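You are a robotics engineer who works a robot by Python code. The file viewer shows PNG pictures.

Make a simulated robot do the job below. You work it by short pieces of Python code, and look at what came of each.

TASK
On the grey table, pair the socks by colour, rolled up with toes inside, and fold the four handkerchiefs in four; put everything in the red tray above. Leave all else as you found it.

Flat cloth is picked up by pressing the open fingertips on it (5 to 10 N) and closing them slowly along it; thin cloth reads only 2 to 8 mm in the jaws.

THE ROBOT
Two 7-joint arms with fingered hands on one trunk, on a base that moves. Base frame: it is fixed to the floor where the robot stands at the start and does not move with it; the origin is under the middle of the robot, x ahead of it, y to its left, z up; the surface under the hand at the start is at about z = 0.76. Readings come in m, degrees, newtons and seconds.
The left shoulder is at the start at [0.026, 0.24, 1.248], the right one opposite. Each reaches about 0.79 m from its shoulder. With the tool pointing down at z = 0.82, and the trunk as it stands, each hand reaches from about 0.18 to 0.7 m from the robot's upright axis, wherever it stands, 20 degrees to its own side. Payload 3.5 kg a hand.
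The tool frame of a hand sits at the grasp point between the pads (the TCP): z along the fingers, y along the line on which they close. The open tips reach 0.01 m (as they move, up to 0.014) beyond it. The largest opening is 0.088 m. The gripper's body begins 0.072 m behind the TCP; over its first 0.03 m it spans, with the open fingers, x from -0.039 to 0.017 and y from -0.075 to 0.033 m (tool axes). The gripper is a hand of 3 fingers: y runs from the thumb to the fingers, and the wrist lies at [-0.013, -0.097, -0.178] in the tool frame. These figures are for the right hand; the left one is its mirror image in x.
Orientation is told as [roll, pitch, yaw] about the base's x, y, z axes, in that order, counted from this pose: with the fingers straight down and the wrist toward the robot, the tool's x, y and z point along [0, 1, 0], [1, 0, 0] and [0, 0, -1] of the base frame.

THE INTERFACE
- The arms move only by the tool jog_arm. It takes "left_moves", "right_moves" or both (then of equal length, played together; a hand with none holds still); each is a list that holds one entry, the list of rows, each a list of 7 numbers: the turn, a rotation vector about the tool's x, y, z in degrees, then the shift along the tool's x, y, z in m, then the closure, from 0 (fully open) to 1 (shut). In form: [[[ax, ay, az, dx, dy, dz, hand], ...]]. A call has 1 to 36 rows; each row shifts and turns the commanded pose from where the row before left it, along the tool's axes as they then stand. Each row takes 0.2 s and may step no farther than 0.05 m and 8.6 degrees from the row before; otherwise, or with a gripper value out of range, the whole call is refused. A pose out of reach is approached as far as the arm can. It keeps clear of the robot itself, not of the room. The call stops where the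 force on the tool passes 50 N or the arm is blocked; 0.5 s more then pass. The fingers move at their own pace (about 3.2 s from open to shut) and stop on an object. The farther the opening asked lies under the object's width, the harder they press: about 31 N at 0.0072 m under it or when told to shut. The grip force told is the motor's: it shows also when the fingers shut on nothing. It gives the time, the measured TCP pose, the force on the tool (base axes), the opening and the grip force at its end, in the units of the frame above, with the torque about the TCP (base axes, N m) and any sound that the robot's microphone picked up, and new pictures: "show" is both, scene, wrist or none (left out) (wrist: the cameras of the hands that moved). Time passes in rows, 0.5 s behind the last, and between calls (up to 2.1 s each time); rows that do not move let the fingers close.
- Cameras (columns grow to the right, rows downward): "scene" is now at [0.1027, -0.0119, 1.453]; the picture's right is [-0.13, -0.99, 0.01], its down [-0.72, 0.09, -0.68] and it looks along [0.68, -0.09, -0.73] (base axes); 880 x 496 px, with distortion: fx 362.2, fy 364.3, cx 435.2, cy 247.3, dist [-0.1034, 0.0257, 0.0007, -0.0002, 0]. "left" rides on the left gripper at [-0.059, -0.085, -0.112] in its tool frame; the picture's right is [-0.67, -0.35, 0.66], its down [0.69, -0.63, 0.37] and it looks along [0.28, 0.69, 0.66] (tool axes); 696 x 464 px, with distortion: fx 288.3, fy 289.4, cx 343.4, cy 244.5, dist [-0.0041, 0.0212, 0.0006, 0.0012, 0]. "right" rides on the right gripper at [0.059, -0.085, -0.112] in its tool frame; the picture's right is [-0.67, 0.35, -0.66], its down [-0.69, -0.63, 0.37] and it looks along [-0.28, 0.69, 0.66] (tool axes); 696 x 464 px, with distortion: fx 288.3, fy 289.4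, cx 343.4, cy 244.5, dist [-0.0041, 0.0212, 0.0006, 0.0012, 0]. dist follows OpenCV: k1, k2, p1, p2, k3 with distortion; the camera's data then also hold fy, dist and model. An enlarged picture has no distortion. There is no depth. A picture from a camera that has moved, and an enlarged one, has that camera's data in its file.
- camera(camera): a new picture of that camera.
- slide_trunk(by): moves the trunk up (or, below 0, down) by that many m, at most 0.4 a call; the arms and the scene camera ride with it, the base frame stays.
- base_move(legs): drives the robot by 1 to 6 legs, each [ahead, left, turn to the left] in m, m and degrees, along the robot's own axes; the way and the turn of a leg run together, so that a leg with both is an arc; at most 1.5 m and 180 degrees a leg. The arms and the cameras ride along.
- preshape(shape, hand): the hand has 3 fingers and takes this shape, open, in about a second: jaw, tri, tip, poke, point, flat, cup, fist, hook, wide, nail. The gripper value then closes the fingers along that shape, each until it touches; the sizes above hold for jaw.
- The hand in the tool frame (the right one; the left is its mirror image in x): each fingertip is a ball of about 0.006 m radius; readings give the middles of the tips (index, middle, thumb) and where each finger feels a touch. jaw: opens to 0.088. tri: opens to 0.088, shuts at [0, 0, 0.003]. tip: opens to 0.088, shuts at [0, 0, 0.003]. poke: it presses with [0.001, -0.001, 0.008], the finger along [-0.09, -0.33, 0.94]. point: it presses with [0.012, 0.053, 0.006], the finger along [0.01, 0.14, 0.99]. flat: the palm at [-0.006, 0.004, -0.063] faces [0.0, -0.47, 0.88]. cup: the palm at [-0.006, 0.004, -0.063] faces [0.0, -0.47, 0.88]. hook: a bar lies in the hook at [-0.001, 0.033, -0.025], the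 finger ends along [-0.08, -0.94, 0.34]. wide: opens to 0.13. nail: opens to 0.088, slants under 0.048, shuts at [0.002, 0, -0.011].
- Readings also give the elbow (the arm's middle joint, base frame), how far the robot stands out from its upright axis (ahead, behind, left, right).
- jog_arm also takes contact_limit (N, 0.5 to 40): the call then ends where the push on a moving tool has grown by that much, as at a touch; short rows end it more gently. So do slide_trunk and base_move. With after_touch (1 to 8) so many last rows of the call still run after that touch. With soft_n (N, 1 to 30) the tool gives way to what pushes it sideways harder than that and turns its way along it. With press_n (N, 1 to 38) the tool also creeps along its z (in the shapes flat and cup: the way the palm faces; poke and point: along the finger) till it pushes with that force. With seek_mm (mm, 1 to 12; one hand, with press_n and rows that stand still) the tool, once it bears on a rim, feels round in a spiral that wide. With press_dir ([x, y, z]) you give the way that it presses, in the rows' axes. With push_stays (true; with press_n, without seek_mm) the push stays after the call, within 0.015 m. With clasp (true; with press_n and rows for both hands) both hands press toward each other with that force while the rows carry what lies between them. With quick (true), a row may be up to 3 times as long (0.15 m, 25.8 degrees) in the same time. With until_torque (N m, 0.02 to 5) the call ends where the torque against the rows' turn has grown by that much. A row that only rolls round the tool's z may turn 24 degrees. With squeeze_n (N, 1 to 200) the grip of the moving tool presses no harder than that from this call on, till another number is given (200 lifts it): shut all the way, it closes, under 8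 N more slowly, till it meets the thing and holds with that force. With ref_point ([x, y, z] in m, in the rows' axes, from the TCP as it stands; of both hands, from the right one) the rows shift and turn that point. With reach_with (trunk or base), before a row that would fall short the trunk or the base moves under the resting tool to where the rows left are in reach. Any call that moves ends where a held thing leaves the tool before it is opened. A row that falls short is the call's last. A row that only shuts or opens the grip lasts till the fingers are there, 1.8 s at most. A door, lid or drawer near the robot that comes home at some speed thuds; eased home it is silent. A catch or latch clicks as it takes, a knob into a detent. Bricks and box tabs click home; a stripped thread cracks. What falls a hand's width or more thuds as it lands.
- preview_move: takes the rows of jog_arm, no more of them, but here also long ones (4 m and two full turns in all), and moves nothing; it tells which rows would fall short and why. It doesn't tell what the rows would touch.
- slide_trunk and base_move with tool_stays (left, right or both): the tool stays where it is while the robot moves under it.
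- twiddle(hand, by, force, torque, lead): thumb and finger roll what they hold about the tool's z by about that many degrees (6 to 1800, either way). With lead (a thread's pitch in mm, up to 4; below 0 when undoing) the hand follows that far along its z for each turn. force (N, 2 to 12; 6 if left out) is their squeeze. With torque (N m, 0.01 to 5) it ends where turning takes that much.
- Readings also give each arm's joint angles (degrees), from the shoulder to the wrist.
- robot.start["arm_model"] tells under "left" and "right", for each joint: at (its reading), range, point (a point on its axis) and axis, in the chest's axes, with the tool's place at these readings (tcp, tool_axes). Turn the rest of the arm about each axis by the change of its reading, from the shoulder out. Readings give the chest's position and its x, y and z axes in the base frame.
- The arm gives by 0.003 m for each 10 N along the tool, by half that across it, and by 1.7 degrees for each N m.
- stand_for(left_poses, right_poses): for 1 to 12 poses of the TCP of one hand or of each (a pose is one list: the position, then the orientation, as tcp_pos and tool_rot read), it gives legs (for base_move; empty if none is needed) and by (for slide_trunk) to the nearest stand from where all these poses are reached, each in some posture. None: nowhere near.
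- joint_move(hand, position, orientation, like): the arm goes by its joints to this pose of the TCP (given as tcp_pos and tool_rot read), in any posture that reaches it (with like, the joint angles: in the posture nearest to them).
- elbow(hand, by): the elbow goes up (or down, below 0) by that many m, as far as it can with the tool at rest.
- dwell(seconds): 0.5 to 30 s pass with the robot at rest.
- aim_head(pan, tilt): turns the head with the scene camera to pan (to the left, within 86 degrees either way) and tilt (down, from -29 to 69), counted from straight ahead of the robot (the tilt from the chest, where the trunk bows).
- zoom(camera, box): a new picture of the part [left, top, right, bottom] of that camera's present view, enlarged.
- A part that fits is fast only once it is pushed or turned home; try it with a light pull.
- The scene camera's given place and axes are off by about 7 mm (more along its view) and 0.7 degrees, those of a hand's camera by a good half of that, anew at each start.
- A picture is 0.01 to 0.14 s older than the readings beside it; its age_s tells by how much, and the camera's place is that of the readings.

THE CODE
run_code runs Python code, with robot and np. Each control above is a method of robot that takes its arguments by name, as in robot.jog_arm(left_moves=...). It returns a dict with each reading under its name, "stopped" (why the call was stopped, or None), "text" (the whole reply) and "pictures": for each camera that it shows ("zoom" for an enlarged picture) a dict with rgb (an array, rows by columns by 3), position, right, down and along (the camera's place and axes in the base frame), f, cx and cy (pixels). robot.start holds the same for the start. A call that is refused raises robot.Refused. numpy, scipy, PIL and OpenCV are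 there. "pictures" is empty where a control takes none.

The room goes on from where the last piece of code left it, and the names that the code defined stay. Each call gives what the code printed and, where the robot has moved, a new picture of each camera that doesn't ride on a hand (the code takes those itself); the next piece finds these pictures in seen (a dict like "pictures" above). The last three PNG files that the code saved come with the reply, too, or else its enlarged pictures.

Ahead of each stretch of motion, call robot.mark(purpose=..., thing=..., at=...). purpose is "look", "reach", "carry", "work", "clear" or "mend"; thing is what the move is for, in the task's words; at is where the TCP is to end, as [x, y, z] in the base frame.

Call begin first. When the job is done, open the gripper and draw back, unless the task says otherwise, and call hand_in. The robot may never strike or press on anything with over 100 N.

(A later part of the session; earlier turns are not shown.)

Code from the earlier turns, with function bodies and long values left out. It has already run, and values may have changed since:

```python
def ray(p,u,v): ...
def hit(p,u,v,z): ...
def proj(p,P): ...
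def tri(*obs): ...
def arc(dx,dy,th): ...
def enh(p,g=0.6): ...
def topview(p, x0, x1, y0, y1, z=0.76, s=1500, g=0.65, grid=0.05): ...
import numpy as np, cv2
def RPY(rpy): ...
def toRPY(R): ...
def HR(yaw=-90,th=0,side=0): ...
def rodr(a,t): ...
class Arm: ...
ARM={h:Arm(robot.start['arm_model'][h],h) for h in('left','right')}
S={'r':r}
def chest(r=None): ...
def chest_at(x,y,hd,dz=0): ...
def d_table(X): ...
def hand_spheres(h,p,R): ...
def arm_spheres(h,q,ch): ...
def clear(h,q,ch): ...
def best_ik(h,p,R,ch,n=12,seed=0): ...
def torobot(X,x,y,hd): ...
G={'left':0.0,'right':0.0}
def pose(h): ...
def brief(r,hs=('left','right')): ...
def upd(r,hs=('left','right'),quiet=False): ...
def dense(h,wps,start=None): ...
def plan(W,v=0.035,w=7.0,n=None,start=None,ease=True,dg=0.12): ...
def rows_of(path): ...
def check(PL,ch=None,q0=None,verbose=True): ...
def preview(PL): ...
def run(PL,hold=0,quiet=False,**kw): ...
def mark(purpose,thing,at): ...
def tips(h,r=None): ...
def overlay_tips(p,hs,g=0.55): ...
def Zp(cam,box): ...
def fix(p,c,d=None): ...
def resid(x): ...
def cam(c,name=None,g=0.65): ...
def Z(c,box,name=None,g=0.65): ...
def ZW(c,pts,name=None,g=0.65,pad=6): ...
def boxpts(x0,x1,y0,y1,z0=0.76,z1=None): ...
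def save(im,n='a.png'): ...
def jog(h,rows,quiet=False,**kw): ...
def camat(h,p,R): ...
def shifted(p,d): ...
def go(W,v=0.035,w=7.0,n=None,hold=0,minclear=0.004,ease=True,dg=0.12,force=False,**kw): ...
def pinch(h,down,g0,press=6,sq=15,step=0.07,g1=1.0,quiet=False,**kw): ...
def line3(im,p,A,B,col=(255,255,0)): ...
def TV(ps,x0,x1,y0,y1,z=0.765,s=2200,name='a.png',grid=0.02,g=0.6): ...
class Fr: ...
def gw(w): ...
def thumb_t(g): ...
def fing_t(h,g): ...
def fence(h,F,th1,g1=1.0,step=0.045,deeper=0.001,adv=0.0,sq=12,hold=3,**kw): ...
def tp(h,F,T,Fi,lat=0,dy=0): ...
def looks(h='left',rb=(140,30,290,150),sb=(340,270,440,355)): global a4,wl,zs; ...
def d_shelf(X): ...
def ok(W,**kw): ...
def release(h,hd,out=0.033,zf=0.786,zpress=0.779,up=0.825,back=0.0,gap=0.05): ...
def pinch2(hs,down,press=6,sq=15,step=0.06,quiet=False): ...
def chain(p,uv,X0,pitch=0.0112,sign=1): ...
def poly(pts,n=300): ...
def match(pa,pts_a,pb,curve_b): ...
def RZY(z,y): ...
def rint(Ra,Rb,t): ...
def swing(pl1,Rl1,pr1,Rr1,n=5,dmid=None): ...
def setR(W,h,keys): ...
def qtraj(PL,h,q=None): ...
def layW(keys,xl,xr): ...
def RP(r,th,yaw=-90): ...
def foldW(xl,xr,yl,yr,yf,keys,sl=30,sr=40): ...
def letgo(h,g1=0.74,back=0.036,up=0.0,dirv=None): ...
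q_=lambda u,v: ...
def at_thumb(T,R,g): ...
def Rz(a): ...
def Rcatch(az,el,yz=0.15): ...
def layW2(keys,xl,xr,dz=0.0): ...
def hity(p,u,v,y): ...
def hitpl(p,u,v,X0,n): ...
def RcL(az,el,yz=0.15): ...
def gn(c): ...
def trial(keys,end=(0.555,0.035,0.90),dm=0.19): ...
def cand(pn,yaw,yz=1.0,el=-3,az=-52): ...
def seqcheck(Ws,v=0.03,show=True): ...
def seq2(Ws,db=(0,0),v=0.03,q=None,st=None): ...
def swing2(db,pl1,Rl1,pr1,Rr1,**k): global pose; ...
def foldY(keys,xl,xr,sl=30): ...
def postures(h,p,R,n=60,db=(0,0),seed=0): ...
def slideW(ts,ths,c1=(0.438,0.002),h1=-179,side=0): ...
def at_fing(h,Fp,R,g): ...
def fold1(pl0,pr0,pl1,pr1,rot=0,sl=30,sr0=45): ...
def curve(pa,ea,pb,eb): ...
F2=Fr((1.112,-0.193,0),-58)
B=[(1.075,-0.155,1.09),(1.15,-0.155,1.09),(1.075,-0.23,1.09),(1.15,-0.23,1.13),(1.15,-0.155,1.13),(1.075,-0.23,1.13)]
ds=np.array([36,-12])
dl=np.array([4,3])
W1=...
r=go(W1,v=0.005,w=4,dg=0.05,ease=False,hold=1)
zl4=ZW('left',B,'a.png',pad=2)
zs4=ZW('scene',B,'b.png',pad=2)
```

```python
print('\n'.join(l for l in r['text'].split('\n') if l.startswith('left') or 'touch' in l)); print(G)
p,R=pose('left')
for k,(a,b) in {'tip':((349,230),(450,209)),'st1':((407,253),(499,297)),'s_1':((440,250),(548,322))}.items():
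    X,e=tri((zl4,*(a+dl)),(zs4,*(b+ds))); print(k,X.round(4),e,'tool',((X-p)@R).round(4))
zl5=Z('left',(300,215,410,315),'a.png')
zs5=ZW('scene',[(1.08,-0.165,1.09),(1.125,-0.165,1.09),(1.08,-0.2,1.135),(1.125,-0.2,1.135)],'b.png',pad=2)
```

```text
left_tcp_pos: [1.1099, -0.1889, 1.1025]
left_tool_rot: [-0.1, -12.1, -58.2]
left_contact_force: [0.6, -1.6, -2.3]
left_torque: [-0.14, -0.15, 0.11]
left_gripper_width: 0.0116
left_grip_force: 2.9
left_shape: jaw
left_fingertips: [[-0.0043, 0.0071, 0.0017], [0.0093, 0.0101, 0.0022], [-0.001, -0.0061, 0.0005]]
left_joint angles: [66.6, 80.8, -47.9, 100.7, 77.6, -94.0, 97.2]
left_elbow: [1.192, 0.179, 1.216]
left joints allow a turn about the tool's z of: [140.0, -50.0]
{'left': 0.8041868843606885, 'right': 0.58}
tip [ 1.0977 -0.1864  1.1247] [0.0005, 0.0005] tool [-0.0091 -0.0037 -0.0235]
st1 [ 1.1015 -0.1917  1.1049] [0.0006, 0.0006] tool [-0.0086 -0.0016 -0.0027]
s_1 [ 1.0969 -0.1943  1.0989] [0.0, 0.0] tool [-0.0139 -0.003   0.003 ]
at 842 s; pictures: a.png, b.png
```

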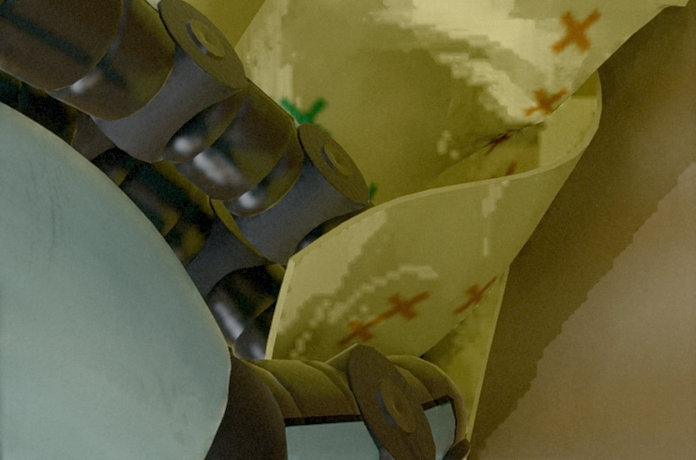

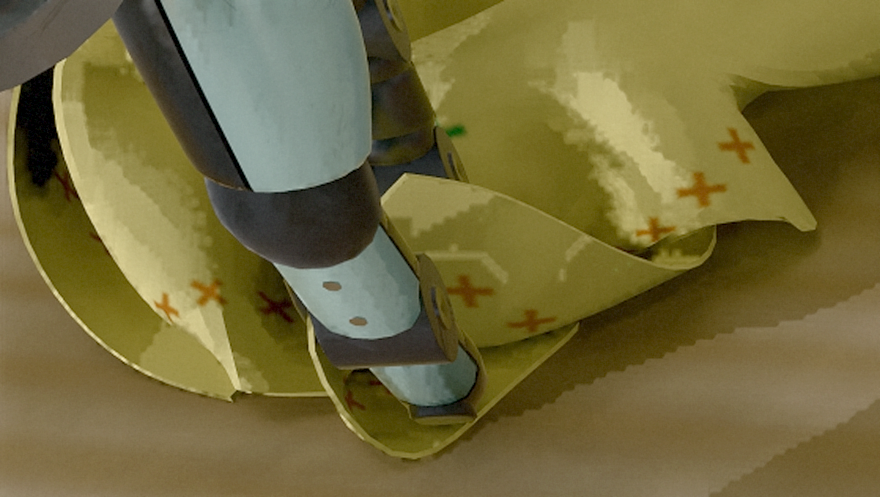

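```python
p,R=pose('left')
mark('carry','yellow handkerchief',(1.05,-0.175,1.22))
r=go({'left':[(p+[-0.001,-0.0005,0.002],HR(-58,14),1.0)]},v=0.003,dg=0.1,ease=False,hold=2,squeeze_n=15)
print(r['left_fingertips'])
W1={'left':[((1.107,-0.187,1.13),HR(-62,15),1),((1.09,-0.183,1.175),HR(-78,18),1),((1.05,-0.175,1.22),HR(-100,22),1)]}
W2={'left':[((0.98,-0.15,1.28),HR(-130,32),1),((0.92,-0.04,1.34),HR(-148,48),1),((0.88,0.03,1.31),HR(-148,46),1),((0.83,-0.01,1.2),HR(-135,30),1),((0.80,-0.04,1.08),HR(-88,18),1)]}
seq2([W1,W2])
r=go(W1,v=0.022,w=6,hold=0)
pl=cam('left','a.png'); zs=ZW('scene',boxpts((0.98,-0.12,1.08),(1.2,-0.3,1.25)) if False else [(0.98,-0.12,1.08),(1.2,-0.3,1.25),(1.2,-0.12,1.08),(0.98,-0.3,1.25)],'b.png')
```

```text
L p [1.1089, -0.1892, 1.1045] rot [0.1, -13.7, -58.2] F [1.7, -1.7, -1.9] w 0.0 gf 14.3 q [66.4, 80.9, -48.0, 101.8, 75.8, -94.1, 98.3]
  > left joints allow a turn about the tool's z of: [150.0, -50.0]
[[-0.0063, 0.0035, 0.0039], [0.0096, 0.0025, 0.0047], [-0.0012, -0.0069, 0.0033]]
 l [ 66  90 -35 102  97 -64  43] st9 e0.000 c0.024
 l [-64 145  60 142 162  80 -73] st36 e0.084 c0.066
L p [1.0496, -0.1753, 1.2197] rot [0.3, -22.2, -99.8] F [-0.2, -0.9, -3.1] w 0.0 gf 15.1 q [65.2, 89.8, -33.6, 102.3, 96.4, -65.0, 44.1]
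  > left joints allow a turn about the tool's z of: [100.0, -90.0]
at 846 s; pictures: scene, a.png, b.png
```

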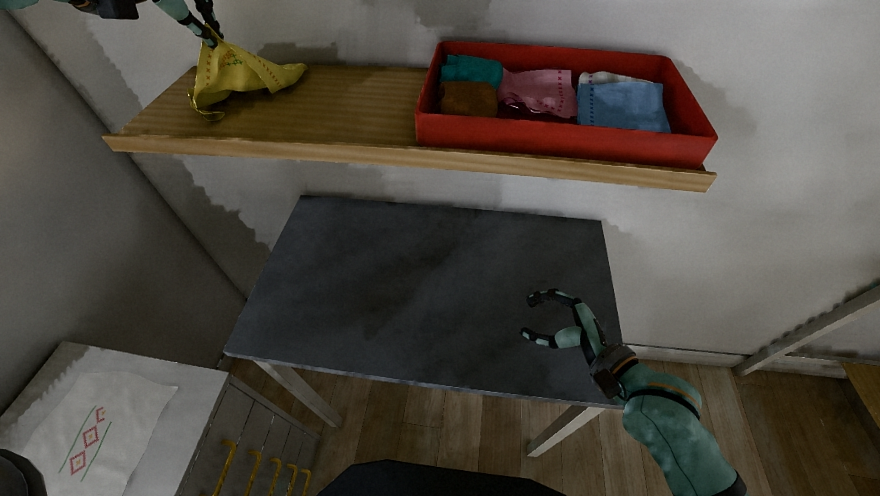

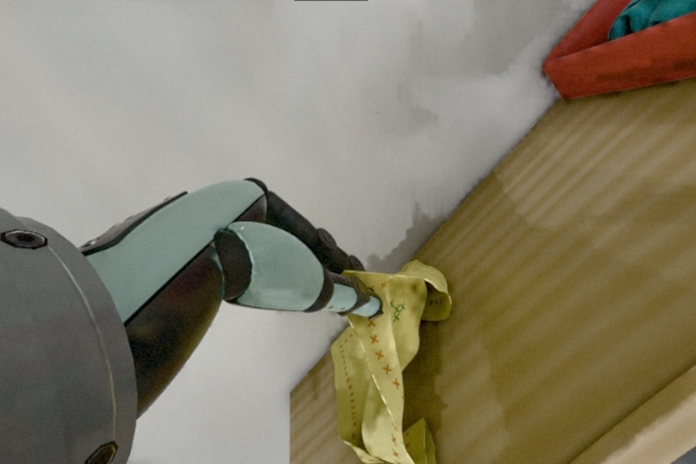

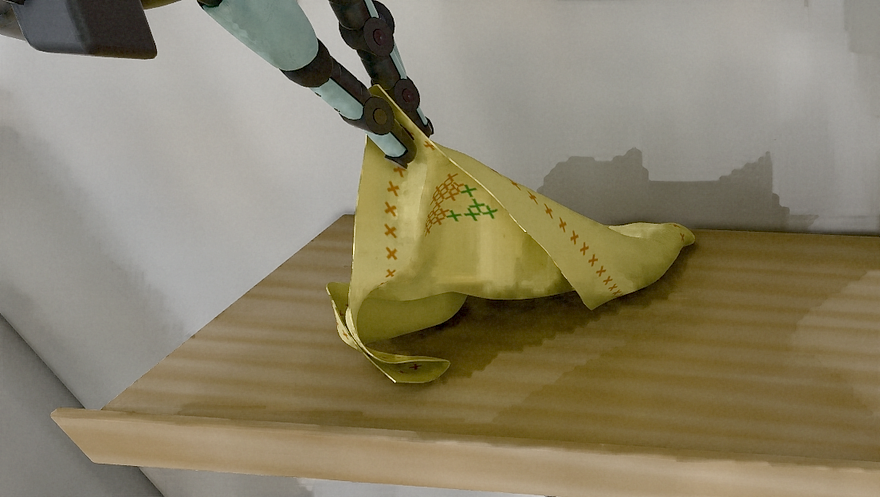

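```python
print(ARM['left'].rng.round())
cands={
'a':[((0.99,-0.14,1.28),HR(-108,34),1),((0.94,-0.05,1.33),HR(-112,46),1),((0.90,0.02,1.31),HR(-112,46),1),((0.84,-0.01,1.2),HR(-102,32),1),((0.80,-0.04,1.08),HR(-88,18),1)],
'b':[((0.99,-0.14,1.28),HR(-100,32),1),((0.94,-0.05,1.32),HR(-100,40),1),((0.90,0.01,1.30),HR(-100,40),1),((0.84,-0.01,1.2),HR(-95,28),1),((0.80,-0.04,1.08),HR(-88,18),1)],
'c':[((0.94,-0.16,1.27),HR(-138,32),1),((0.90,-0.04,1.34),HR(-148,48),1),((0.88,0.03,1.31),HR(-148,46),1),((0.82,-0.02,1.2),HR(-135,30),1),((0.80,-0.04,1.08),HR(-88,18),1)],
'd':[((0.97,-0.14,1.28),HR(-118,34),1),((0.90,-0.05,1.33),HR(-124,46),1),((0.86,0.02,1.31),HR(-124,46),1),((0.82,-0.01,1.2),HR(-110,32),1),((0.80,-0.04,1.08),HR(-88,18),1)],
}
for k,c in cands.items():
    print(k,ok({'left':c})); seq2([{'left':[w]} for w in c])
```

```text
[[ -66.  170.]
 [ -23.  147.]
 [-147.  147.]
 [   2.  144.]
 [-164.  164.]
 [-164.  164.]
 [-172.  172.]]
a (False, 0.073, 'left hand would fall short: row 11, 12, 18 (row 11: joint 4 at its end (1 is at the shoulder); short by 0.012 m and 1.0 degrees; another posture of th')
 l [ 64  94 -27 113  94 -54  46] st3 e0.000 c0.126
 l [ 58 119 -21 131  82 -30  64] st6 e0.000 c0.176
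 l [ 52 145 -16 142  69  -9  85] st18 e0.015 c0.240
 l [-55 131  90 142  75 -77 111] st92 e0.022 c0.166
 l [-64 145  80 137  70 -81 130] st8 e0.034 c0.073
b (False, 0.067, 'left hand would fall short: row 15, 16, 17 (row 15: joint 1, 2 at its end (1 is at the shoulder); short by 0.019 m and 2.0 degrees; another posture of')
 l [ 70  92 -31 115  88 -66  61] st5 e0.000 c0.126
 l [ 73 103 -24 134  88 -69  81] st5 e0.000 c0.178
 l [  69   75    0  142  108 -118  100] st35 e0.016 c0.239
 l [  74   50  -22  142  122 -162  140] st28 e0.025 c0.142
 l [  62   39  -42  140   97 -162  146] st6 e0.023 c0.067
c (True, 0.066, 'every row is in reach')
 l [ 66  76 -24  94 128 -65   2] st7 e0.000 c0.126
 l [ 47  85   1 114 140 -50  -1] st5 e0.000 c0.165
 l [ 25  89  24 129 136 -45   7] st7 e0.000 c0.238
 l [ 65  87 -31 139  89 -50  53] st25 e0.000 c0.151
 l [  61   39  -41  140   97 -162  145] st51 e0.008 c0.066
d (False, 0.073, 'left hand would fall short: row 16, 17, 18 (row 16: joint 1, 2 at its end (1 is at the shoulder); short by 0.006 m and 1.0 degrees; another posture of')
 l [ 63  91 -25 109 105 -52  30] st3 e0.000 c0.126
 l [ 56 106 -14 128  96 -33  45] st5 e0.000 c0.175
 l [ 48 137 -11 142  49  -6  98] st17 e0.005 c0.236
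 l [-57 130  90 142  69 -66 105] st86 e0.012 c0.162
 l [-64 145  80 137  70 -81 130] st10 e0.034 c0.073
at 846 s; pictures: scene
```

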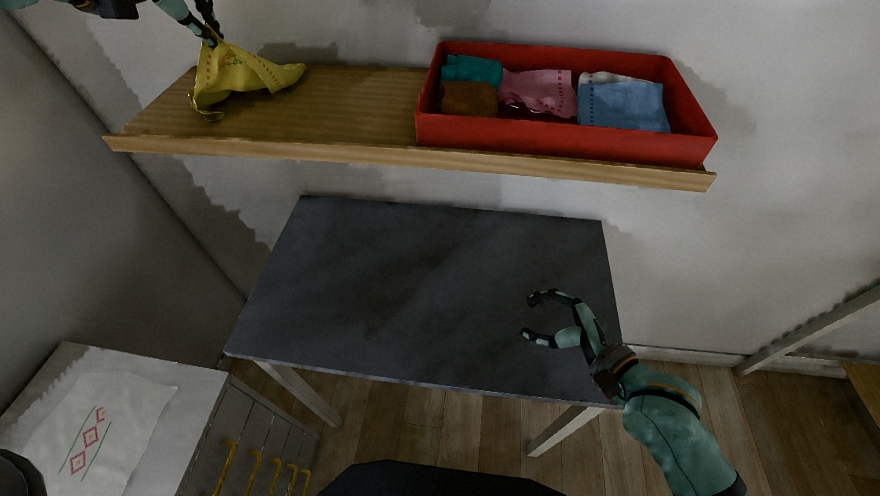

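```python
db=np.array([-0.117,0.055])
W1={'left':[((1.03,-0.165,1.27),HR(-110,27),1),((1.015,-0.14,1.31),HR(-118,34),1)]}
print(ok(W1)); 
st={h:(pose(h)[0],pose(h)[1],G[h]) for h in ('left','right')}; q={h:np.array(S['r'][h+'_joint angles'],float) for h in st}
seq2([W1],st=st,q=q)
for c in ([((0.88,-0.02,1.315),HR(-122,38),1),((0.86,0.03,1.27),HR(-122,36),1),((0.82,0.005,1.18),HR(-108,26),1),((0.80,-0.04,1.08),HR(-88,18),1)],
          [((0.88,-0.02,1.315),HR(-125,36),1),((0.86,0.03,1.27),HR(-128,32),1),((0.82,0.0,1.18),HR(-112,24),1),((0.80,-0.04,1.08),HR(-88,18),1)]):
    st2={h:(v[0]+np.r_[db,0],v[1],v[2]) for h,v in st.items()}; q2={h:v.copy() for h,v in q.items()}
    seq2([{'left':[w]} for w in c],db=db,st=st2,q=q2); print()
```

```text
(True, 0.126, 'every row is in reach')
 l [ 62  93 -22 101 118 -57  19] st7 e0.000 c0.126
 l [ 47 119 -20 113 147 -30  -9] st16 e0.000 c0.218
 l [ 61 130 -40 129 156 -19 -20] st8 e0.000 c0.245
 l [ 13 145  -8 136 162  11 -27] st17 e0.014 c0.161
 l [-31 145  18 134 162  48 -43] st10 e0.061 c0.077

 l [ 42 116 -13 110 151 -37 -10] st11 e0.000 c0.218
 l [ 61 126 -38 124 162 -31 -23] st9 e0.000 c0.245
 l [ 11 145  -5 132 162   4 -25] st21 e0.007 c0.155
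 l [-31 145  18 134 162  48 -43] st10 e0.061 c0.077
at 846 s; pictures: scene
```

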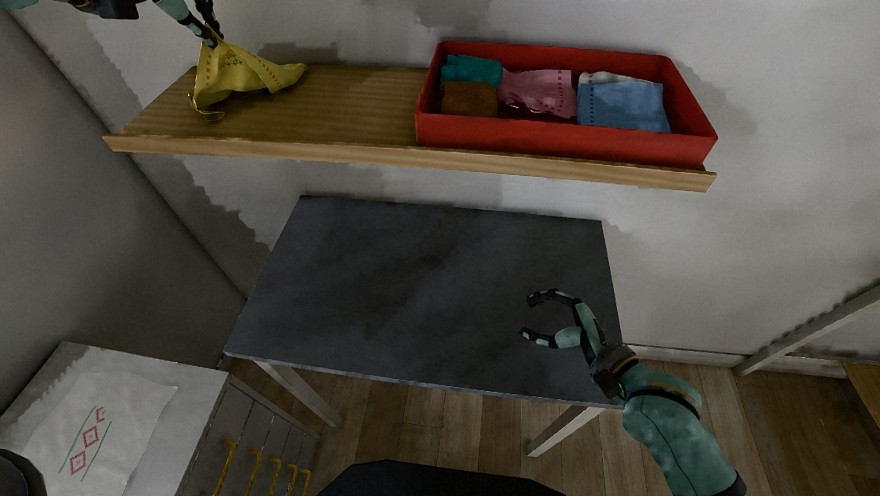

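```python
for hd,th in ((-92,32),(-98,34),(-88,36)):
    W1={'left':[((1.03,-0.165,1.27),HR(hd-3,27),1),((1.01,-0.14,1.305),HR(hd,th),1)]}
    print(hd,th,ok(W1))
    st={h:(pose(h)[0],pose(h)[1],G[h]) for h in ('left','right')}; q={h:np.array(S['r'][h+'_joint angles'],float) for h in st}
    seq2([W1],st=st,q=q)
    c=[((0.875,-0.02,1.305),HR(hd,th+2),1),((0.855,0.02,1.26),HR(hd,th),1),((0.82,0.0,1.17),HR(-90,25),1),((0.80,-0.04,1.08),HR(-88,18),1)]
    st2={h:(v[0]+np.r_[db,0],v[1],v[2]) for h,v in st.items()}; q2={h:v.copy() for h,v in q.items()}
    seq2([{'left':[w]} for w in c],db=db,st=st2,q=q2); print()
```

```text
-92 32 (True, 0.126, 'every row is in reach')
 l [ 76  92 -33 114  88 -77  69] st7 e0.000 c0.126
 l [ 73 104 -29 128  91 -74  78] st6 e0.000 c0.217
 l [ 70 112 -29 140  88 -70  88] st5 e0.000 c0.234
 l [  49   71  -11  142   87 -115  100] st17 e0.000 c0.152
 l [  46   59  -23  134   72 -114   97] st4 e0.000 c0.067

-98 34 (True, 0.126, 'every row is in reach')
 l [ 71  94 -29 113  90 -66  59] st6 e0.000 c0.126
 l [ 66 110 -26 127  90 -58  68] st6 e0.000 c0.216
 l [ 64 120 -29 139  83 -50  79] st5 e0.000 c0.235
 l [  49   71  -11  142   87 -115  100] st21 e0.000 c0.152
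 l [  46   59  -23  134   72 -114   97] st4 e0.000 c0.067

-88 36 (True, 0.126, 'every row is in reach')
 l [ 75  92 -33 117  81 -78  77] st10 e0.000 c0.126
 l [ 73 103 -29 131  84 -77  87] st5 e0.000 c0.211
 l [ 48 108  -6 142  83 -79  97] st24 e0.000 c0.235
 l [  47   61   -5  142   90 -127  100] st18 e0.003 c0.152
 l [  42   50  -16  134   72 -123   93] st5 e0.000 c0.067
at 846 s; pictures: scene
```

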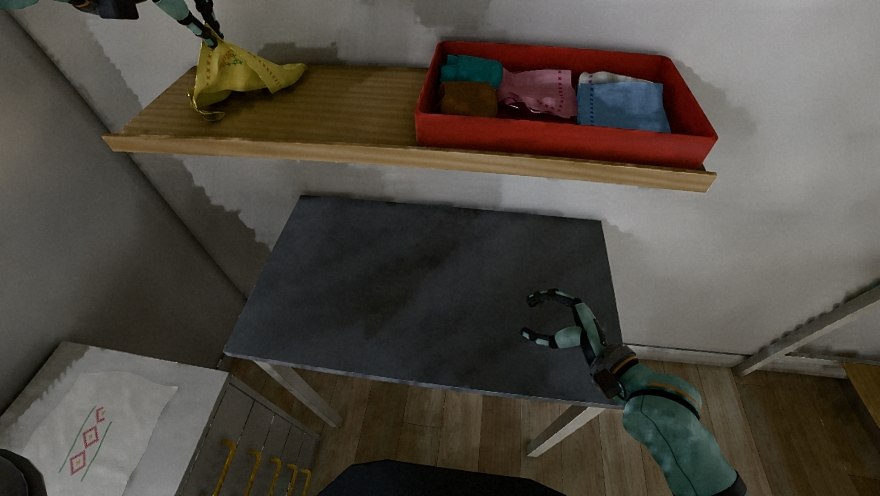

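```python
W1={'left':[((1.035,-0.165,1.27),HR(-98,26),1),((1.02,-0.14,1.305),HR(-96,30),1)]}
mark('carry','yellow handkerchief',(0.76,-0.04,1.08))
r=go(W1,v=0.03,w=6)
r=upd(robot.base_move(legs=[[-0.055,-0.117,0]])); print(r['stopped'])
c=[((0.885,-0.02,1.30),HR(-96,31),1),((0.855,0.015,1.255),HR(-96,28),1),((0.80,-0.005,1.165),HR(-92,22),1),((0.765,-0.04,1.08),HR(-88,18),1)]
print(ok({'left':c})); seq2([{'left':[w]} for w in c])
```

```text
L p [1.0198, -0.1399, 1.3052] rot [0.0, -30.0, -96.2] F [1.0, -0.7, -1.4] w 0.0 gf 14.7 q [74.1, 93.2, -30.8, 109.8, 94.9, -72.7, 58.7]
  > left joints allow a turn about the tool's z of: [100.0, -80.0]
L p [0.9027, -0.0868, 1.3051] rot [0.0, -30.0, -96.3] F [-0.9, -2.2, -0.6] w 0.0 gf 15.4 q [74.1, 93.1, -30.9, 109.8, 95.0, -72.6, 58.6]
R p [0.4909, 0.0474, 0.8998] rot [64.8, -7.1, -101.5] F [0.6, 1.3, 1.7] w 0.0367 gf 0.0 q [-5.5, 27.6, -21.8, 125.7, 39.8, -33.3, 67.1]
None
(True, 0.067, 'every row is in reach')
 l [ 70 107 -28 124  97 -66  67] st6 e0.000 c0.220
 l [ 68 112 -28 136  94 -66  78] st5 e0.000 c0.226
 l [ 70  86 -38 141  84 -95 103] st7 e0.000 c0.140
 l [  68   69  -51  135   72 -105  113] st5 e0.000 c0.067
at 850 s; pictures: scene
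```

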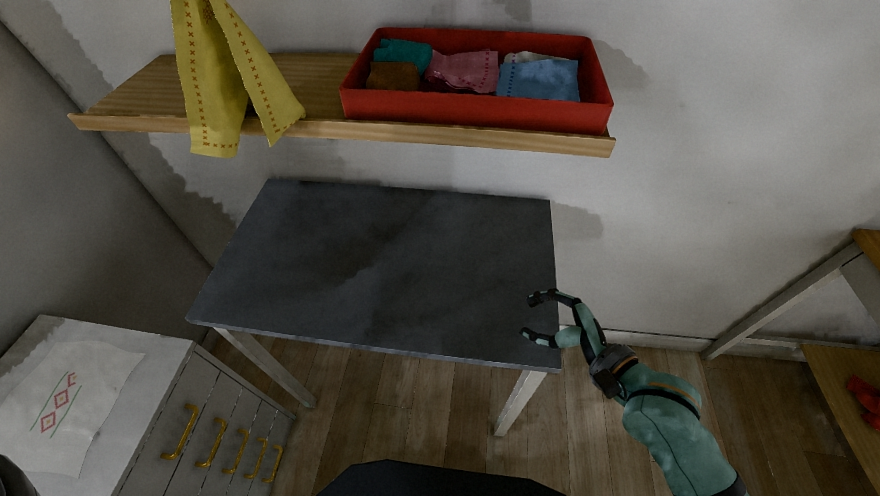

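```python
Wc={'left':c,'right':[((0.50,0.045,0.897),Rcatch(-15,-24),0.6),((0.52,0.04,0.893),Rcatch(-18,-22),0.6),((0.545,0.035,0.888),Rcatch(-22,-20),0.62),((0.565,0.03,0.885),Rcatch(-25,-18),0.62)]}
print(ok(Wc)); seq2([Wc])
mark('carry','yellow handkerchief',c[-1][0])
r=go(Wc,v=0.03,w=6,hold=4)
Bh=[(0.66,-0.04,0.74),(0.87,-0.04,0.74),(0.66,-0.04,1.1),(0.87,-0.04,1.1)]
zs=ZW('scene',Bh,'a.png'); pr=cam('right','b.png'); pl=cam('left','c.png')
```

```text
(True, 0.067, 'every row is in reach')
 l [  67   69  -50  135   72 -106  113] st10 e0.000 c0.067 r [-10   2 -25 116  20 -25  62] st4 e0.000 c0.107
L p [0.7664, -0.0404, 1.0798] rot [-0.1, -18.0, -88.0] F [-0.1, -1.1, -1.9] w 0.0 gf 14.7 q [67.4, 69.4, -50.2, 135.4, 72.1, -105.3, 112.8]
R p [0.5649, 0.0303, 0.8846] rot [71.6, -7.9, -112.3] F [-1.7, 0.2, 2.2] w 0.0347 gf 0.0 q [-10.0, 2.3, -25.2, 116.4, 20.0, -25.4, 61.4]
  > left joints allow a turn about the tool's z of: [320.0, -30.0]
  > right joints allow a turn about the tool's z of: [10.0, -270.0]
at 858 s; pictures: scene, a.png, b.png, c.png
```

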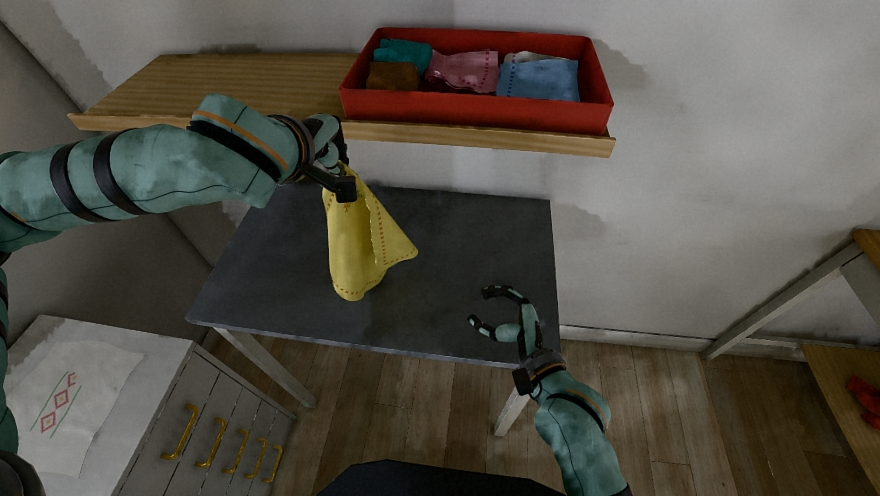

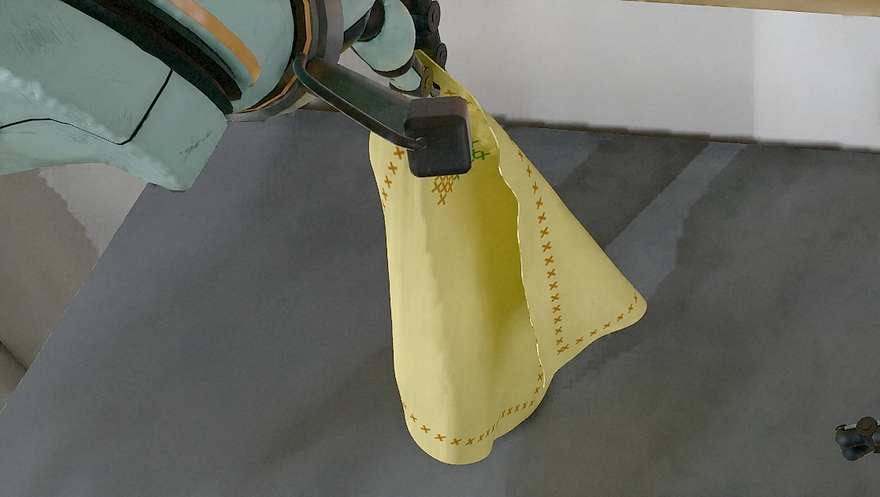

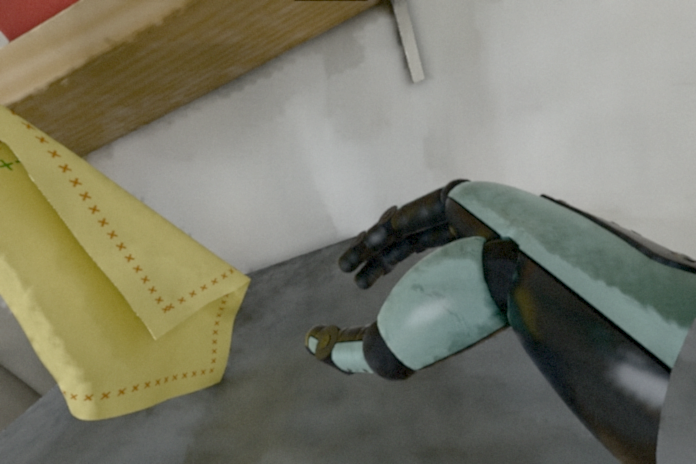

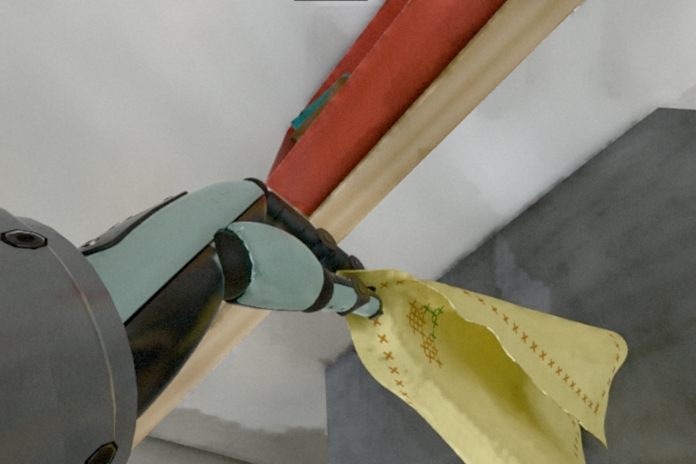

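```python
zr=Z('right',(110,230,270,370),'a.png')
zs=Z('scene',(360,225,430,290),'b.png')
zl=Z('left',(540,330,660,460),'c.png')
X,e=tri((pr,166,308),(pl,596,408)); print(X.round(4),e)
X2,e=tri((pr,156,338),(pl,607,446)); print(X2.round(4),e)
```

```text
[ 0.7278 -0.0307  0.8824] [0.0039, 0.0039]
[ 0.7403 -0.017   0.866 ] [0.0043, 0.0043]
at 859 s; pictures: a.png, b.png, c.png
```

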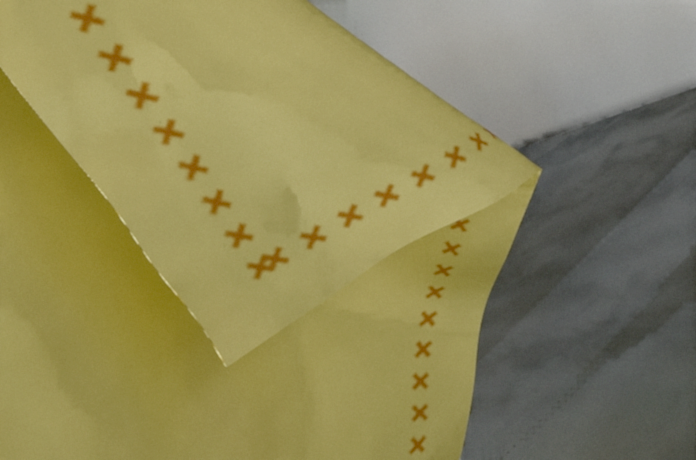

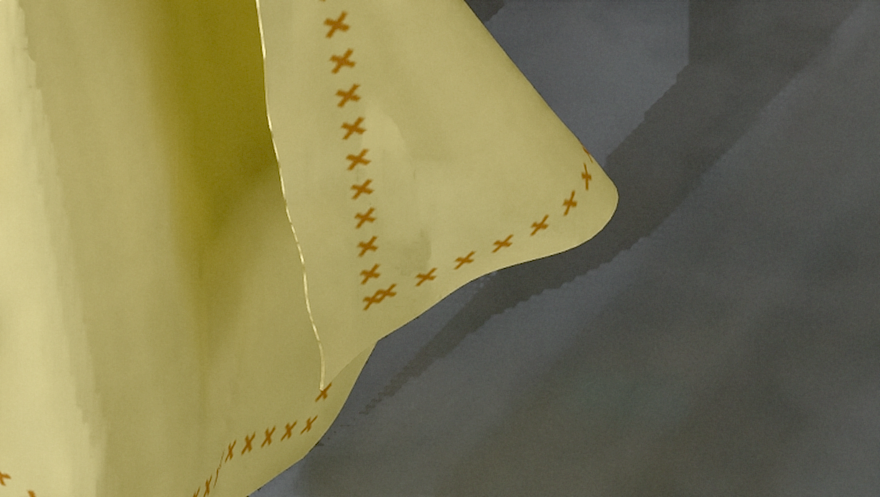

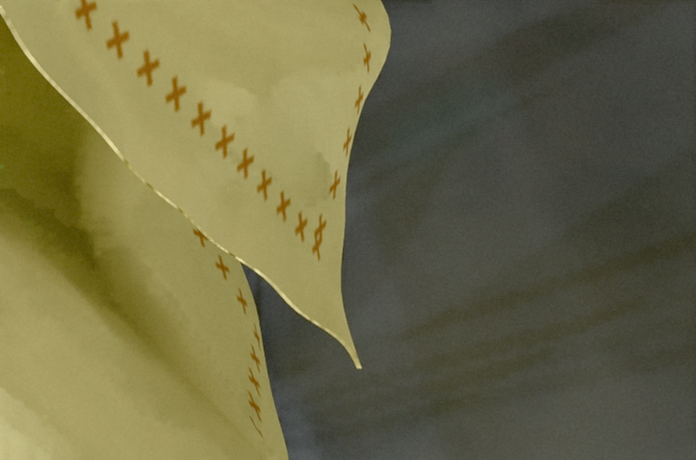

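```python
P={}
for k,(a,b,c) in {'st':((267,263),(379,297),(319,237)),'tip':((226,366),(323,389),(359,368)),'u3':((193,167),(365,217),(264,184)),'u6':((115,57),(353,128),(201,119)),'b2':((350,215),(465,260),(347,141)),'b4':((423,175),(539,225),(366,57))}.items():
    X,e=tri((zr,*a),(zs,*b),(zl,*c)); X2,e2=tri((zr,*a),(zl,*c)); X3,e3=tri((zr,*a),(zs,*b)); P[k]=X; print(k,X.round(4),e,X2.round(4),e2,X3.round(4),e3)
u=P['u3']-P['st']; b=P['b2']-P['st']; n=np.cross(u,b); n/=np.linalg.norm(n); print('u',(u/np.linalg.norm(u)).round(2),'b',(b/np.linalg.norm(b)).round(2),'n',n.round(2))
print('bottom hem behind',tri((zr,421,412),(zs,309,424)),tri((zr,423,381),(zs,323,393)))
```

```text
st [ 0.7289 -0.0342  0.8805] [0.001, 0.0022, 0.0013] [ 0.7281 -0.0348  0.8811] [0.0002, 0.0002] [ 0.7294 -0.0339  0.8803] [0.0016, 0.0016]
tip [ 0.7406 -0.0179  0.865 ] [0.0007, 0.0018, 0.0011] [ 0.7399 -0.0184  0.8656] [0.0002, 0.0002] [ 0.741  -0.0175  0.8649] [0.0012, 0.0012]
u3 [ 0.7281 -0.0339  0.9108] [0.0011, 0.0024, 0.0014] [ 0.7273 -0.0347  0.9113] [0.0001, 0.0001] [ 0.7285 -0.0335  0.9106] [0.0017, 0.0017]
u6 [ 0.7267 -0.0343  0.9413] [0.0014, 0.0027, 0.0013] [ 0.7259 -0.0353  0.9419] [0.0, 0.0] [ 0.727  -0.0337  0.9411] [0.002, 0.002]
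b2 [ 0.7117 -0.0468  0.8803] [0.0011, 0.0022, 0.0011] [ 0.7109 -0.0475  0.8808] [0.0, 0.0] [ 0.7122 -0.0466  0.8801] [0.0017, 0.0017]
b4 [ 0.6968 -0.0595  0.8792] [0.0014, 0.0023, 0.001] [ 0.6959 -0.0601  0.8796] [0.0002, 0.0002] [ 0.6974 -0.0596  0.8788] [0.0018, 0.0018]
u [-0.03  0.01  1.  ] b [-0.81 -0.59 -0.01] n [ 0.59 -0.81  0.02]
bottom hem behind (array([ 0.7587, -0.0597,  0.7958]), [0.01, 0.01]) (array([ 0.7546, -0.0637,  0.8045]), [0.0099, 0.0099])
at 859 s; pictures: none, as the robot has not moved
```

```python
for xh,Rl in ((0.69,RP(0,14,-62)),(0.69,RP(-10,14,-62)),(0.72,RP(0,10,-62)),(0.72,RP(0,14,-70))):
  for az,el in ((-95,-15),(-85,-20)):
    Pc=np.array([xh-0.037,-0.045,0.885]); Rc=Rcatch(az,el); z=Rc[:,2]
    W1={'left':[(((xh+0.766)/2,-0.038,1.082),rint(pose('left')[1],Rl,0.5),1),((xh,-0.035,1.085),Rl,1)],'right':[((0.59,0.04,0.895),Rcatch(-55,-18),0.6),(Pc-0.07*z,Rc,0.58)]}
    W2={'right':[(Pc,Rc,0.7)]}
    print(xh,az,el,ok(W1)); seq2([W1,W2])
```

```text
0.69 -95 -15 (False, 0.066, "right hand would fall short: row 8, 9, 10, 11, 12 (row 8: the arm would meet the robot's body; short by 0.011 m and 7.0 degrees; no clear posture reac")
 l [ 100   48  -79  121  108 -139  170] st7 e0.000 c0.066 r [  5 -21 -51  89 -60 -99 170] st51 e0.070 c0.107
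 r [ 17 -21 -41  80 -55 -94 170] st4 e0.074 c0.129
0.69 -85 -20 (False, 0.066, "right hand would fall short: row 8, 9, 10, 11 (row 8: the arm would meet the robot's body; short by 0.005 m and 2.0 degrees; another posture of the ar")
 l [ 100   48  -79  121  108 -139  170] st7 e0.000 c0.066 r [  6 -21 -51  89 -58 -97 170] st44 e0.031 c0.107
 r [ 17 -21 -41  79 -53 -91 170] st4 e0.041 c0.124
0.69 -95 -15 (False, 0.066, "right hand would fall short: row 8, 9, 10, 11, 12 (row 8: the arm would meet the robot's body; short by 0.011 m and 7.0 degrees; no clear posture reac")
 l [  87   51  -67  127   98 -140  169] st6 e0.000 c0.066 r [  5 -21 -51  89 -60 -99 170] st51 e0.070 c0.107
 r [ 17 -21 -41  80 -55 -94 170] st4 e0.074 c0.129
0.69 -85 -20 (False, 0.066, "right hand would fall short: row 8, 9, 10, 11 (row 8: the arm would meet the robot's body; short by 0.005 m and 2.0 degrees; another posture of the ar")
 l [  87   51  -67  127   98 -140  169] st6 e0.000 c0.066 r [  6 -21 -51  89 -58 -97 170] st44 e0.031 c0.107
 r [ 17 -21 -41  79 -53 -91 170] st4 e0.041 c0.124
0.72 -95 -15 (False, 0.066, "right hand would fall short: row 8, 9, 10, 11, 12 (row 8: the arm would meet the robot's body; short by 0.015 m and 6.0 degrees; no clear posture reac")
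 l [  92   54  -70  123  108 -140  163] st6 e0.000 c0.066 r [   8  -21  -53   86  -57 -100  170] st51 e0.083 c0.107
 r [ 19 -21 -43  78 -52 -95 170] st4 e0.087 c0.132
0.72 -85 -20 (False, 0.066, "right hand would fall short: row 8, 9, 10, 11 (row 8: the arm would meet the robot's body; short by 0.011 m and 4.0 degrees; no clear posture reaches ")
 l [  92   54  -70  123  108 -140  163] st6 e0.000 c0.066 r [  9 -21 -53  87 -54 -99 170] st43 e0.044 c0.107
 r [ 20 -21 -44  76 -49 -93 170] st4 e0.053 c0.127
0.72 -95 -15 (False, 0.066, "right hand would fall short: row 8, 9, 10, 11, 12 (row 8: the arm would meet the robot's body; short by 0.015 m and 6.0 degrees; no clear posture reac")
 l [  86   55  -66  128   98 -138  154] st5 e0.000 c0.066 r [   8  -21  -53   86  -57 -100  170] st51 e0.083 c0.107
 r [ 19 -21 -43  78 -52 -95 170] st4 e0.087 c0.132
0.72 -85 -20 (False, 0.066, "right hand would fall short: row 8, 9, 10, 11 (row 8: the arm would meet the robot's body; short by 0.011 m and 4.0 degrees; no clear posture reaches ")
 l [  86   55  -66  128   98 -138  154] st4 e0.000 c0.066 r [  9 -21 -53  87 -54 -99 170] st43 e0.044 c0.107
 r [ 20 -21 -44  76 -49 -93 170] st4 e0.053 c0.127
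at 859 s; pictures: scene
```

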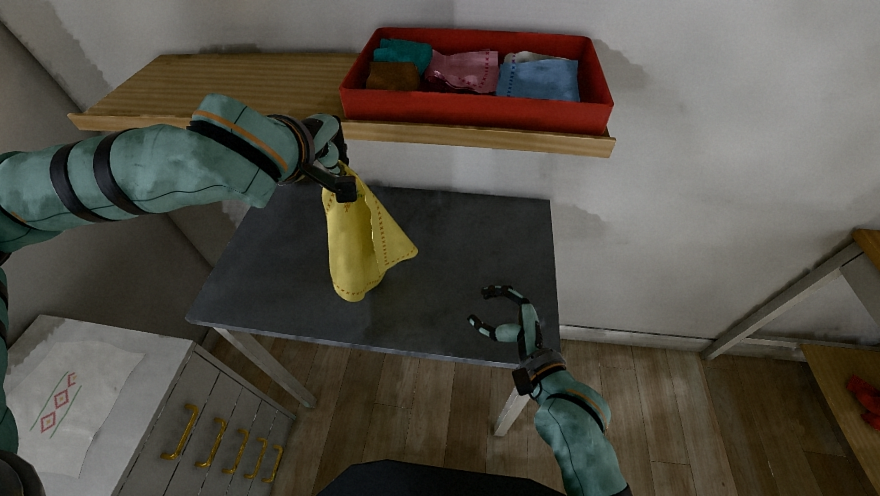

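```python
for xh,Rl in ((0.70,RP(-5,12,-62)),(0.66,RP(-15,8,-64))):
  for az,el,yz in ((-65,-15,0.15),(-72,-15,0.15),(-72,-30,0.15),(-80,-30,0.15),(-80,-15,0.0),(-80,-15,0.3),(-80,-42,0.15)):
    Pc=np.array([xh-0.037,-0.055,0.885]); Rc=Rcatch(az,el,yz); z=Rc[:,2]
    W1={'left':[(((xh+0.766)/2,-0.042,1.082),rint(pose('left')[1],Rl,0.5),1),((xh,-0.045,1.085),Rl,1)],'right':[((0.59,0.025,0.895),Rcatch(-48,-18),0.6),(Pc-0.055*z,Rc,0.58)]}
    W2={'right':[(Pc,Rc,0.7)]}
    o=ok(W1); o2=ok({'right':W1['right']+W2['right']}); print(xh,az,el,yz,o[0],o2[0],o[2][:110]); seq2([W1,W2])
```

```text
0.7 -65 -15 0.15 False False right hand would fall short: row 7 (row 7: the arm would meet the robot's body; short by 0.01 m and 2.0 degree
 l [  89   51  -68  123  102 -140  164] st9 e0.000 c0.063 r [ -2 -21 -41  89 -79 -61 166] st43 e0.000 c0.107
 r [ 12 -21 -38  77 -71 -65 170] st6 e0.006 c0.102
0.7 -72 -15 0.15 False False right hand would fall short: row 8, 9 (row 8: the arm would meet the robot's body; short by 0.015 m and 5.0 de
 l [  89   51  -68  123  102 -139  164] st7 e0.000 c0.063 r [  3 -21 -45  86 -72 -75 170] st45 e0.010 c0.107
 r [ 15 -21 -39  77 -65 -74 170] st5 e0.021 c0.110
0.7 -72 -30 0.15 False False right hand would fall short: row 7, 8 (row 7: the arm would meet the robot's body; short by 0.007 m and 2.0 de
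 l [  89   51  -68  123  102 -139  164] st8 e0.000 c0.063 r [ 13 -21 -47  89 -46 -95 160] st48 e0.000 c0.107
 r [ 24 -21 -42  74 -42 -94 168] st6 e0.000 c0.124
0.7 -80 -30 0.15 False False right hand would fall short: row 8, 9, 10 (row 8: the arm would meet the robot's body; short by 0.013 m and 5.
 l [  89   51  -68  123  102 -139  164] st8 e0.000 c0.063 r [  18  -21  -48   85  -39 -108  170] st47 e0.012 c0.107
 r [  25  -21  -42   74  -38 -100  170] st4 e0.020 c0.130
0.7 -80 -15 0.0 False False right hand would fall short: row 7, 8, 9, 10 (row 7: the arm would meet the robot's body; short by 0.012 m and
 l [  89   51  -68  123  102 -139  164] st8 e0.000 c0.063 r [  5 -21 -46  90 -59 -85 170] st48 e0.040 c0.107
 r [ 16 -21 -39  81 -54 -82 170] st4 e0.049 c0.123
0.7 -80 -15 0.3 False False right hand would fall short: row 8, 9, 10 (row 8: the arm would meet the robot's body; short by 0.012 m and 5.
 l [  89   51  -68  123  102 -139  164] st7 e0.000 c0.063 r [  7 -21 -47  82 -70 -86 170] st46 e0.022 c0.107
 r [ 18 -21 -41  73 -65 -83 170] st4 e0.032 c0.111
0.7 -80 -42 0.15 False False right hand would fall short: row 8, 9, 10, 11 (row 8: the arm would meet the robot's body; short by 0.006 m an
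 l [  90   51  -68  123  102 -139  164] st8 e0.000 c0.063 r [  27  -21  -46   85  -17 -125  170] st47 e0.012 c0.107
 r [  33  -21  -41   73  -19 -113  170] st5 e0.015 c0.120
0.66 -65 -15 0.15 True False every row is in reach
 l [  84   48  -61  123   93 -130  160] st8 e0.000 c0.061 r [ -9 -21 -37  97 -84 -50 160] st43 e0.000 c0.107
 r [  6 -21 -33  83 -79 -56 167] st6 e0.000 c0.098
0.66 -72 -15 0.15 False False right hand would fall short: row 8, 9 (row 8: the arm would meet the robot's body; short by 0.004 m and 2.0 de
 l [  84   48  -61  123   93 -130  160] st7 e0.000 c0.061 r [ -4 -21 -40  91 -80 -66 169] st44 e0.000 c0.107
 r [  9 -21 -35  81 -73 -68 170] st5 e0.008 c0.103
0.66 -72 -30 0.15 True False every row is in reach
 l [  84   48  -61  123   93 -130  160] st7 e0.000 c0.061 r [  4 -21 -42  97 -54 -84 150] st46 e0.000 c0.107
 r [ 15 -21 -37  83 -51 -83 157] st5 e0.000 c0.124
0.66 -80 -30 0.15 False False right hand would fall short: row 8, 9, 10 (row 8: the arm would meet the robot's body; short by 0.003 m and 2.
 l [  84   48  -61  123   93 -130  160] st7 e0.000 c0.061 r [  12  -21  -45   90  -47 -102  165] st46 e0.000 c0.107
 r [ 21 -21 -39  77 -44 -98 170] st5 e0.002 c0.124
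0.66 -80 -15 0.0 False False right hand would fall short: row 8, 9 (row 8: the arm would meet the robot's body; short by 0.008 m and 7.0 de
 l [  84   48  -61  123   93 -130  160] st8 e0.000 c0.061 r [  1 -21 -43  93 -64 -81 170] st46 e0.025 c0.107
 r [ 12 -21 -36  84 -59 -79 170] st4 e0.033 c0.119
0.66 -80 -15 0.3 False False right hand would fall short: row 8, 9, 10 (row 8: the arm would meet the robot's body; short by 0.004 m and 3.
 l [  84   48  -61  123   93 -130  160] st7 e0.000 c0.061 r [  1 -21 -43  86 -79 -79 170] st44 e0.010 c0.107
 r [ 13 -21 -37  77 -73 -77 170] st4 e0.019 c0.104
0.66 -80 -42 0.15 False False right hand would fall short: row 9, 10, 11 (row 9: the arm would meet the robot's body; short by 0.005 m and 3
 l [  84   48  -61  123   93 -130  160] st7 e0.000 c0.061 r [  22  -21  -43   91  -25 -120  164] st46 e0.000 c0.107
 r [  29  -20  -38   78  -24 -113  168] st5 e0.000 c0.118
at 859 s; pictures: scene
```

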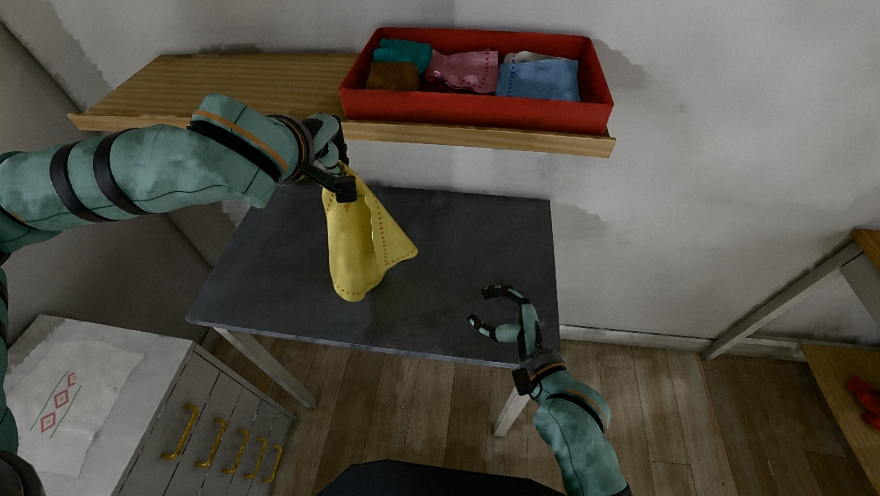

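```python
print(postures('right',(0.60,-0.055,0.885),Rcatch(-80,-18),n=40))
for xh in (0.62,0.58):
    for Rl in (RP(-15,8,-64),RP(-25,8,-64),RP(-20,0,-62),RP(-20,8,-72)):
        W1={'left':[(((xh+0.766)/2,-0.042,1.082),rint(pose('left')[1],Rl,0.5),1),((xh,-0.045,1.085),Rl,1)]}
        print(xh,np.round(toRPY(Rl)),ok(W1)); seq2([W1])
for xc in (0.585,0.545):
  for az,el in ((-72,-15),(-80,-15),(-88,-15),(-80,-28),(-88,-28),(-96,-28)):
    Pc=np.array([xc,-0.055,0.885]); Rc=Rcatch(az,el); z=Rc[:,2]
    W1={'right':[((xc-0.03,0.025,0.895),Rcatch(-50,-18),0.6),(Pc-0.055*z,Rc,0.58),(Pc,Rc,0.7)]}
    o=ok(W1); print(xc,az,el,o[0],o[2][:130])
```

```text
[[  26.      -9.     -51.      78.     -36.    -106.    -170.       0.914]
 [  42.       0.     -68.      78.       0.    -131.    -146.       0.944]
 [  42.       1.     -69.      78.       2.    -132.    -145.       0.946]
 [  14.     -21.     -36.      77.      66.      84.     -51.       0.916]
 [  14.     -21.     -36.      77.      66.      84.     -51.       0.916]
 [  48.       3.     -75.      79.      89.     140.     -62.       0.964]
 [  88.      -3.    -119.      78.     155.     144.     -19.       1.117]
 [ 104.     -15.    -137.      78.    -162.     119.      12.       1.167]
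 [ 109.     -20.    -143.      77.    -148.     110.      20.       1.178]]
0.62 [-15.  -8. -64.] (True, 0.061, 'every row is in reach')
 l [  88   41  -64  118   95 -133  165] st10 e0.000 c0.061
0.62 [-25.  -8. -64.] (True, 0.063, 'every row is in reach')
 l [  80   43  -58  124   83 -127  162] st9 e0.000 c0.063
0.62 [-20.   0. -62.] (True, 0.056, 'every row is in reach')
 l [  85   43  -60  117   95 -125  163] st10 e0.000 c0.056
0.62 [-20.  -8. -72.] (True, 0.059, 'every row is in reach')
 l [  80   44  -57  123   83 -121  149] st7 e0.000 c0.059
0.58 [-15.  -8. -64.] (True, 0.061, 'every row is in reach')
 l [  91   34  -66  112   96 -135  168] st10 e0.000 c0.062
0.58 [-25.  -8. -64.] (True, 0.063, 'every row is in reach')
 l [  83   36  -61  119   84 -130  166] st9 e0.000 c0.063
0.58 [-20.   0. -62.] (True, 0.056, 'every row is in reach')
 l [  89   36  -62  112   96 -127  166] st10 e0.000 c0.056
0.58 [-20.  -8. -72.] (True, 0.059, 'every row is in reach')
 l [  83   37  -59  118   83 -124  153] st7 e0.000 c0.059
0.585 -72 -15 False right hand would fall short: row 9, 10 (row 9: the arm would meet the robot's body; short by 0.022 m and 0.0 degrees; another post
0.585 -80 -15 False right hand would fall short: row 8, 9, 10, 11 (row 8: the arm would meet the robot's body; short by 0.01 m and 6.0 degrees; anothe
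0.585 -88 -15 False right hand would fall short: row 9, 10, 11, 12, 13 (row 9: the arm would meet the robot's body; short by 0.007 m and 5.0 degrees; 
0.585 -80 -28 False right hand would fall short: row 10, 11, 12 (row 10: the arm would meet the robot's body; short by 0.017 m and 2.0 degrees; anothe
0.585 -88 -28 False right hand would fall short: row 10, 11, 12, 13 (row 10: the arm would meet the robot's body; short by 0.009 m and 7.0 degrees; an
0.585 -96 -28 False right hand would fall short: row 9, 10, 11, 12, 13, 14 (row 9: the arm would meet the robot's body; short by 0.004 m and 3.0 degre
0.545 -72 -15 True every row is in reach
0.545 -80 -15 False right hand would fall short: row 9, 10, 11 (row 9: the arm would meet the robot's body; short by 0.009 m and 2.0 degrees; another 
0.545 -88 -15 False right hand would fall short: row 9, 10, 11, 12, 13 (row 9: the arm would meet the robot's body; short by 0.003 m and 2.0 degrees; 
0.545 -80 -28 True every row is in reach
0.545 -88 -28 False right hand would fall short: row 11, 12, 13 (row 11: the arm would meet the robot's body; short by 0.016 m and 3.0 degrees; anothe
0.545 -96 -28 False right hand would fall short: row 10, 11, 12 (row 10: the arm would meet the robot's body; short by 0.008 m and 6.0 degrees; anothe
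at 859 s; pictures: scene
```

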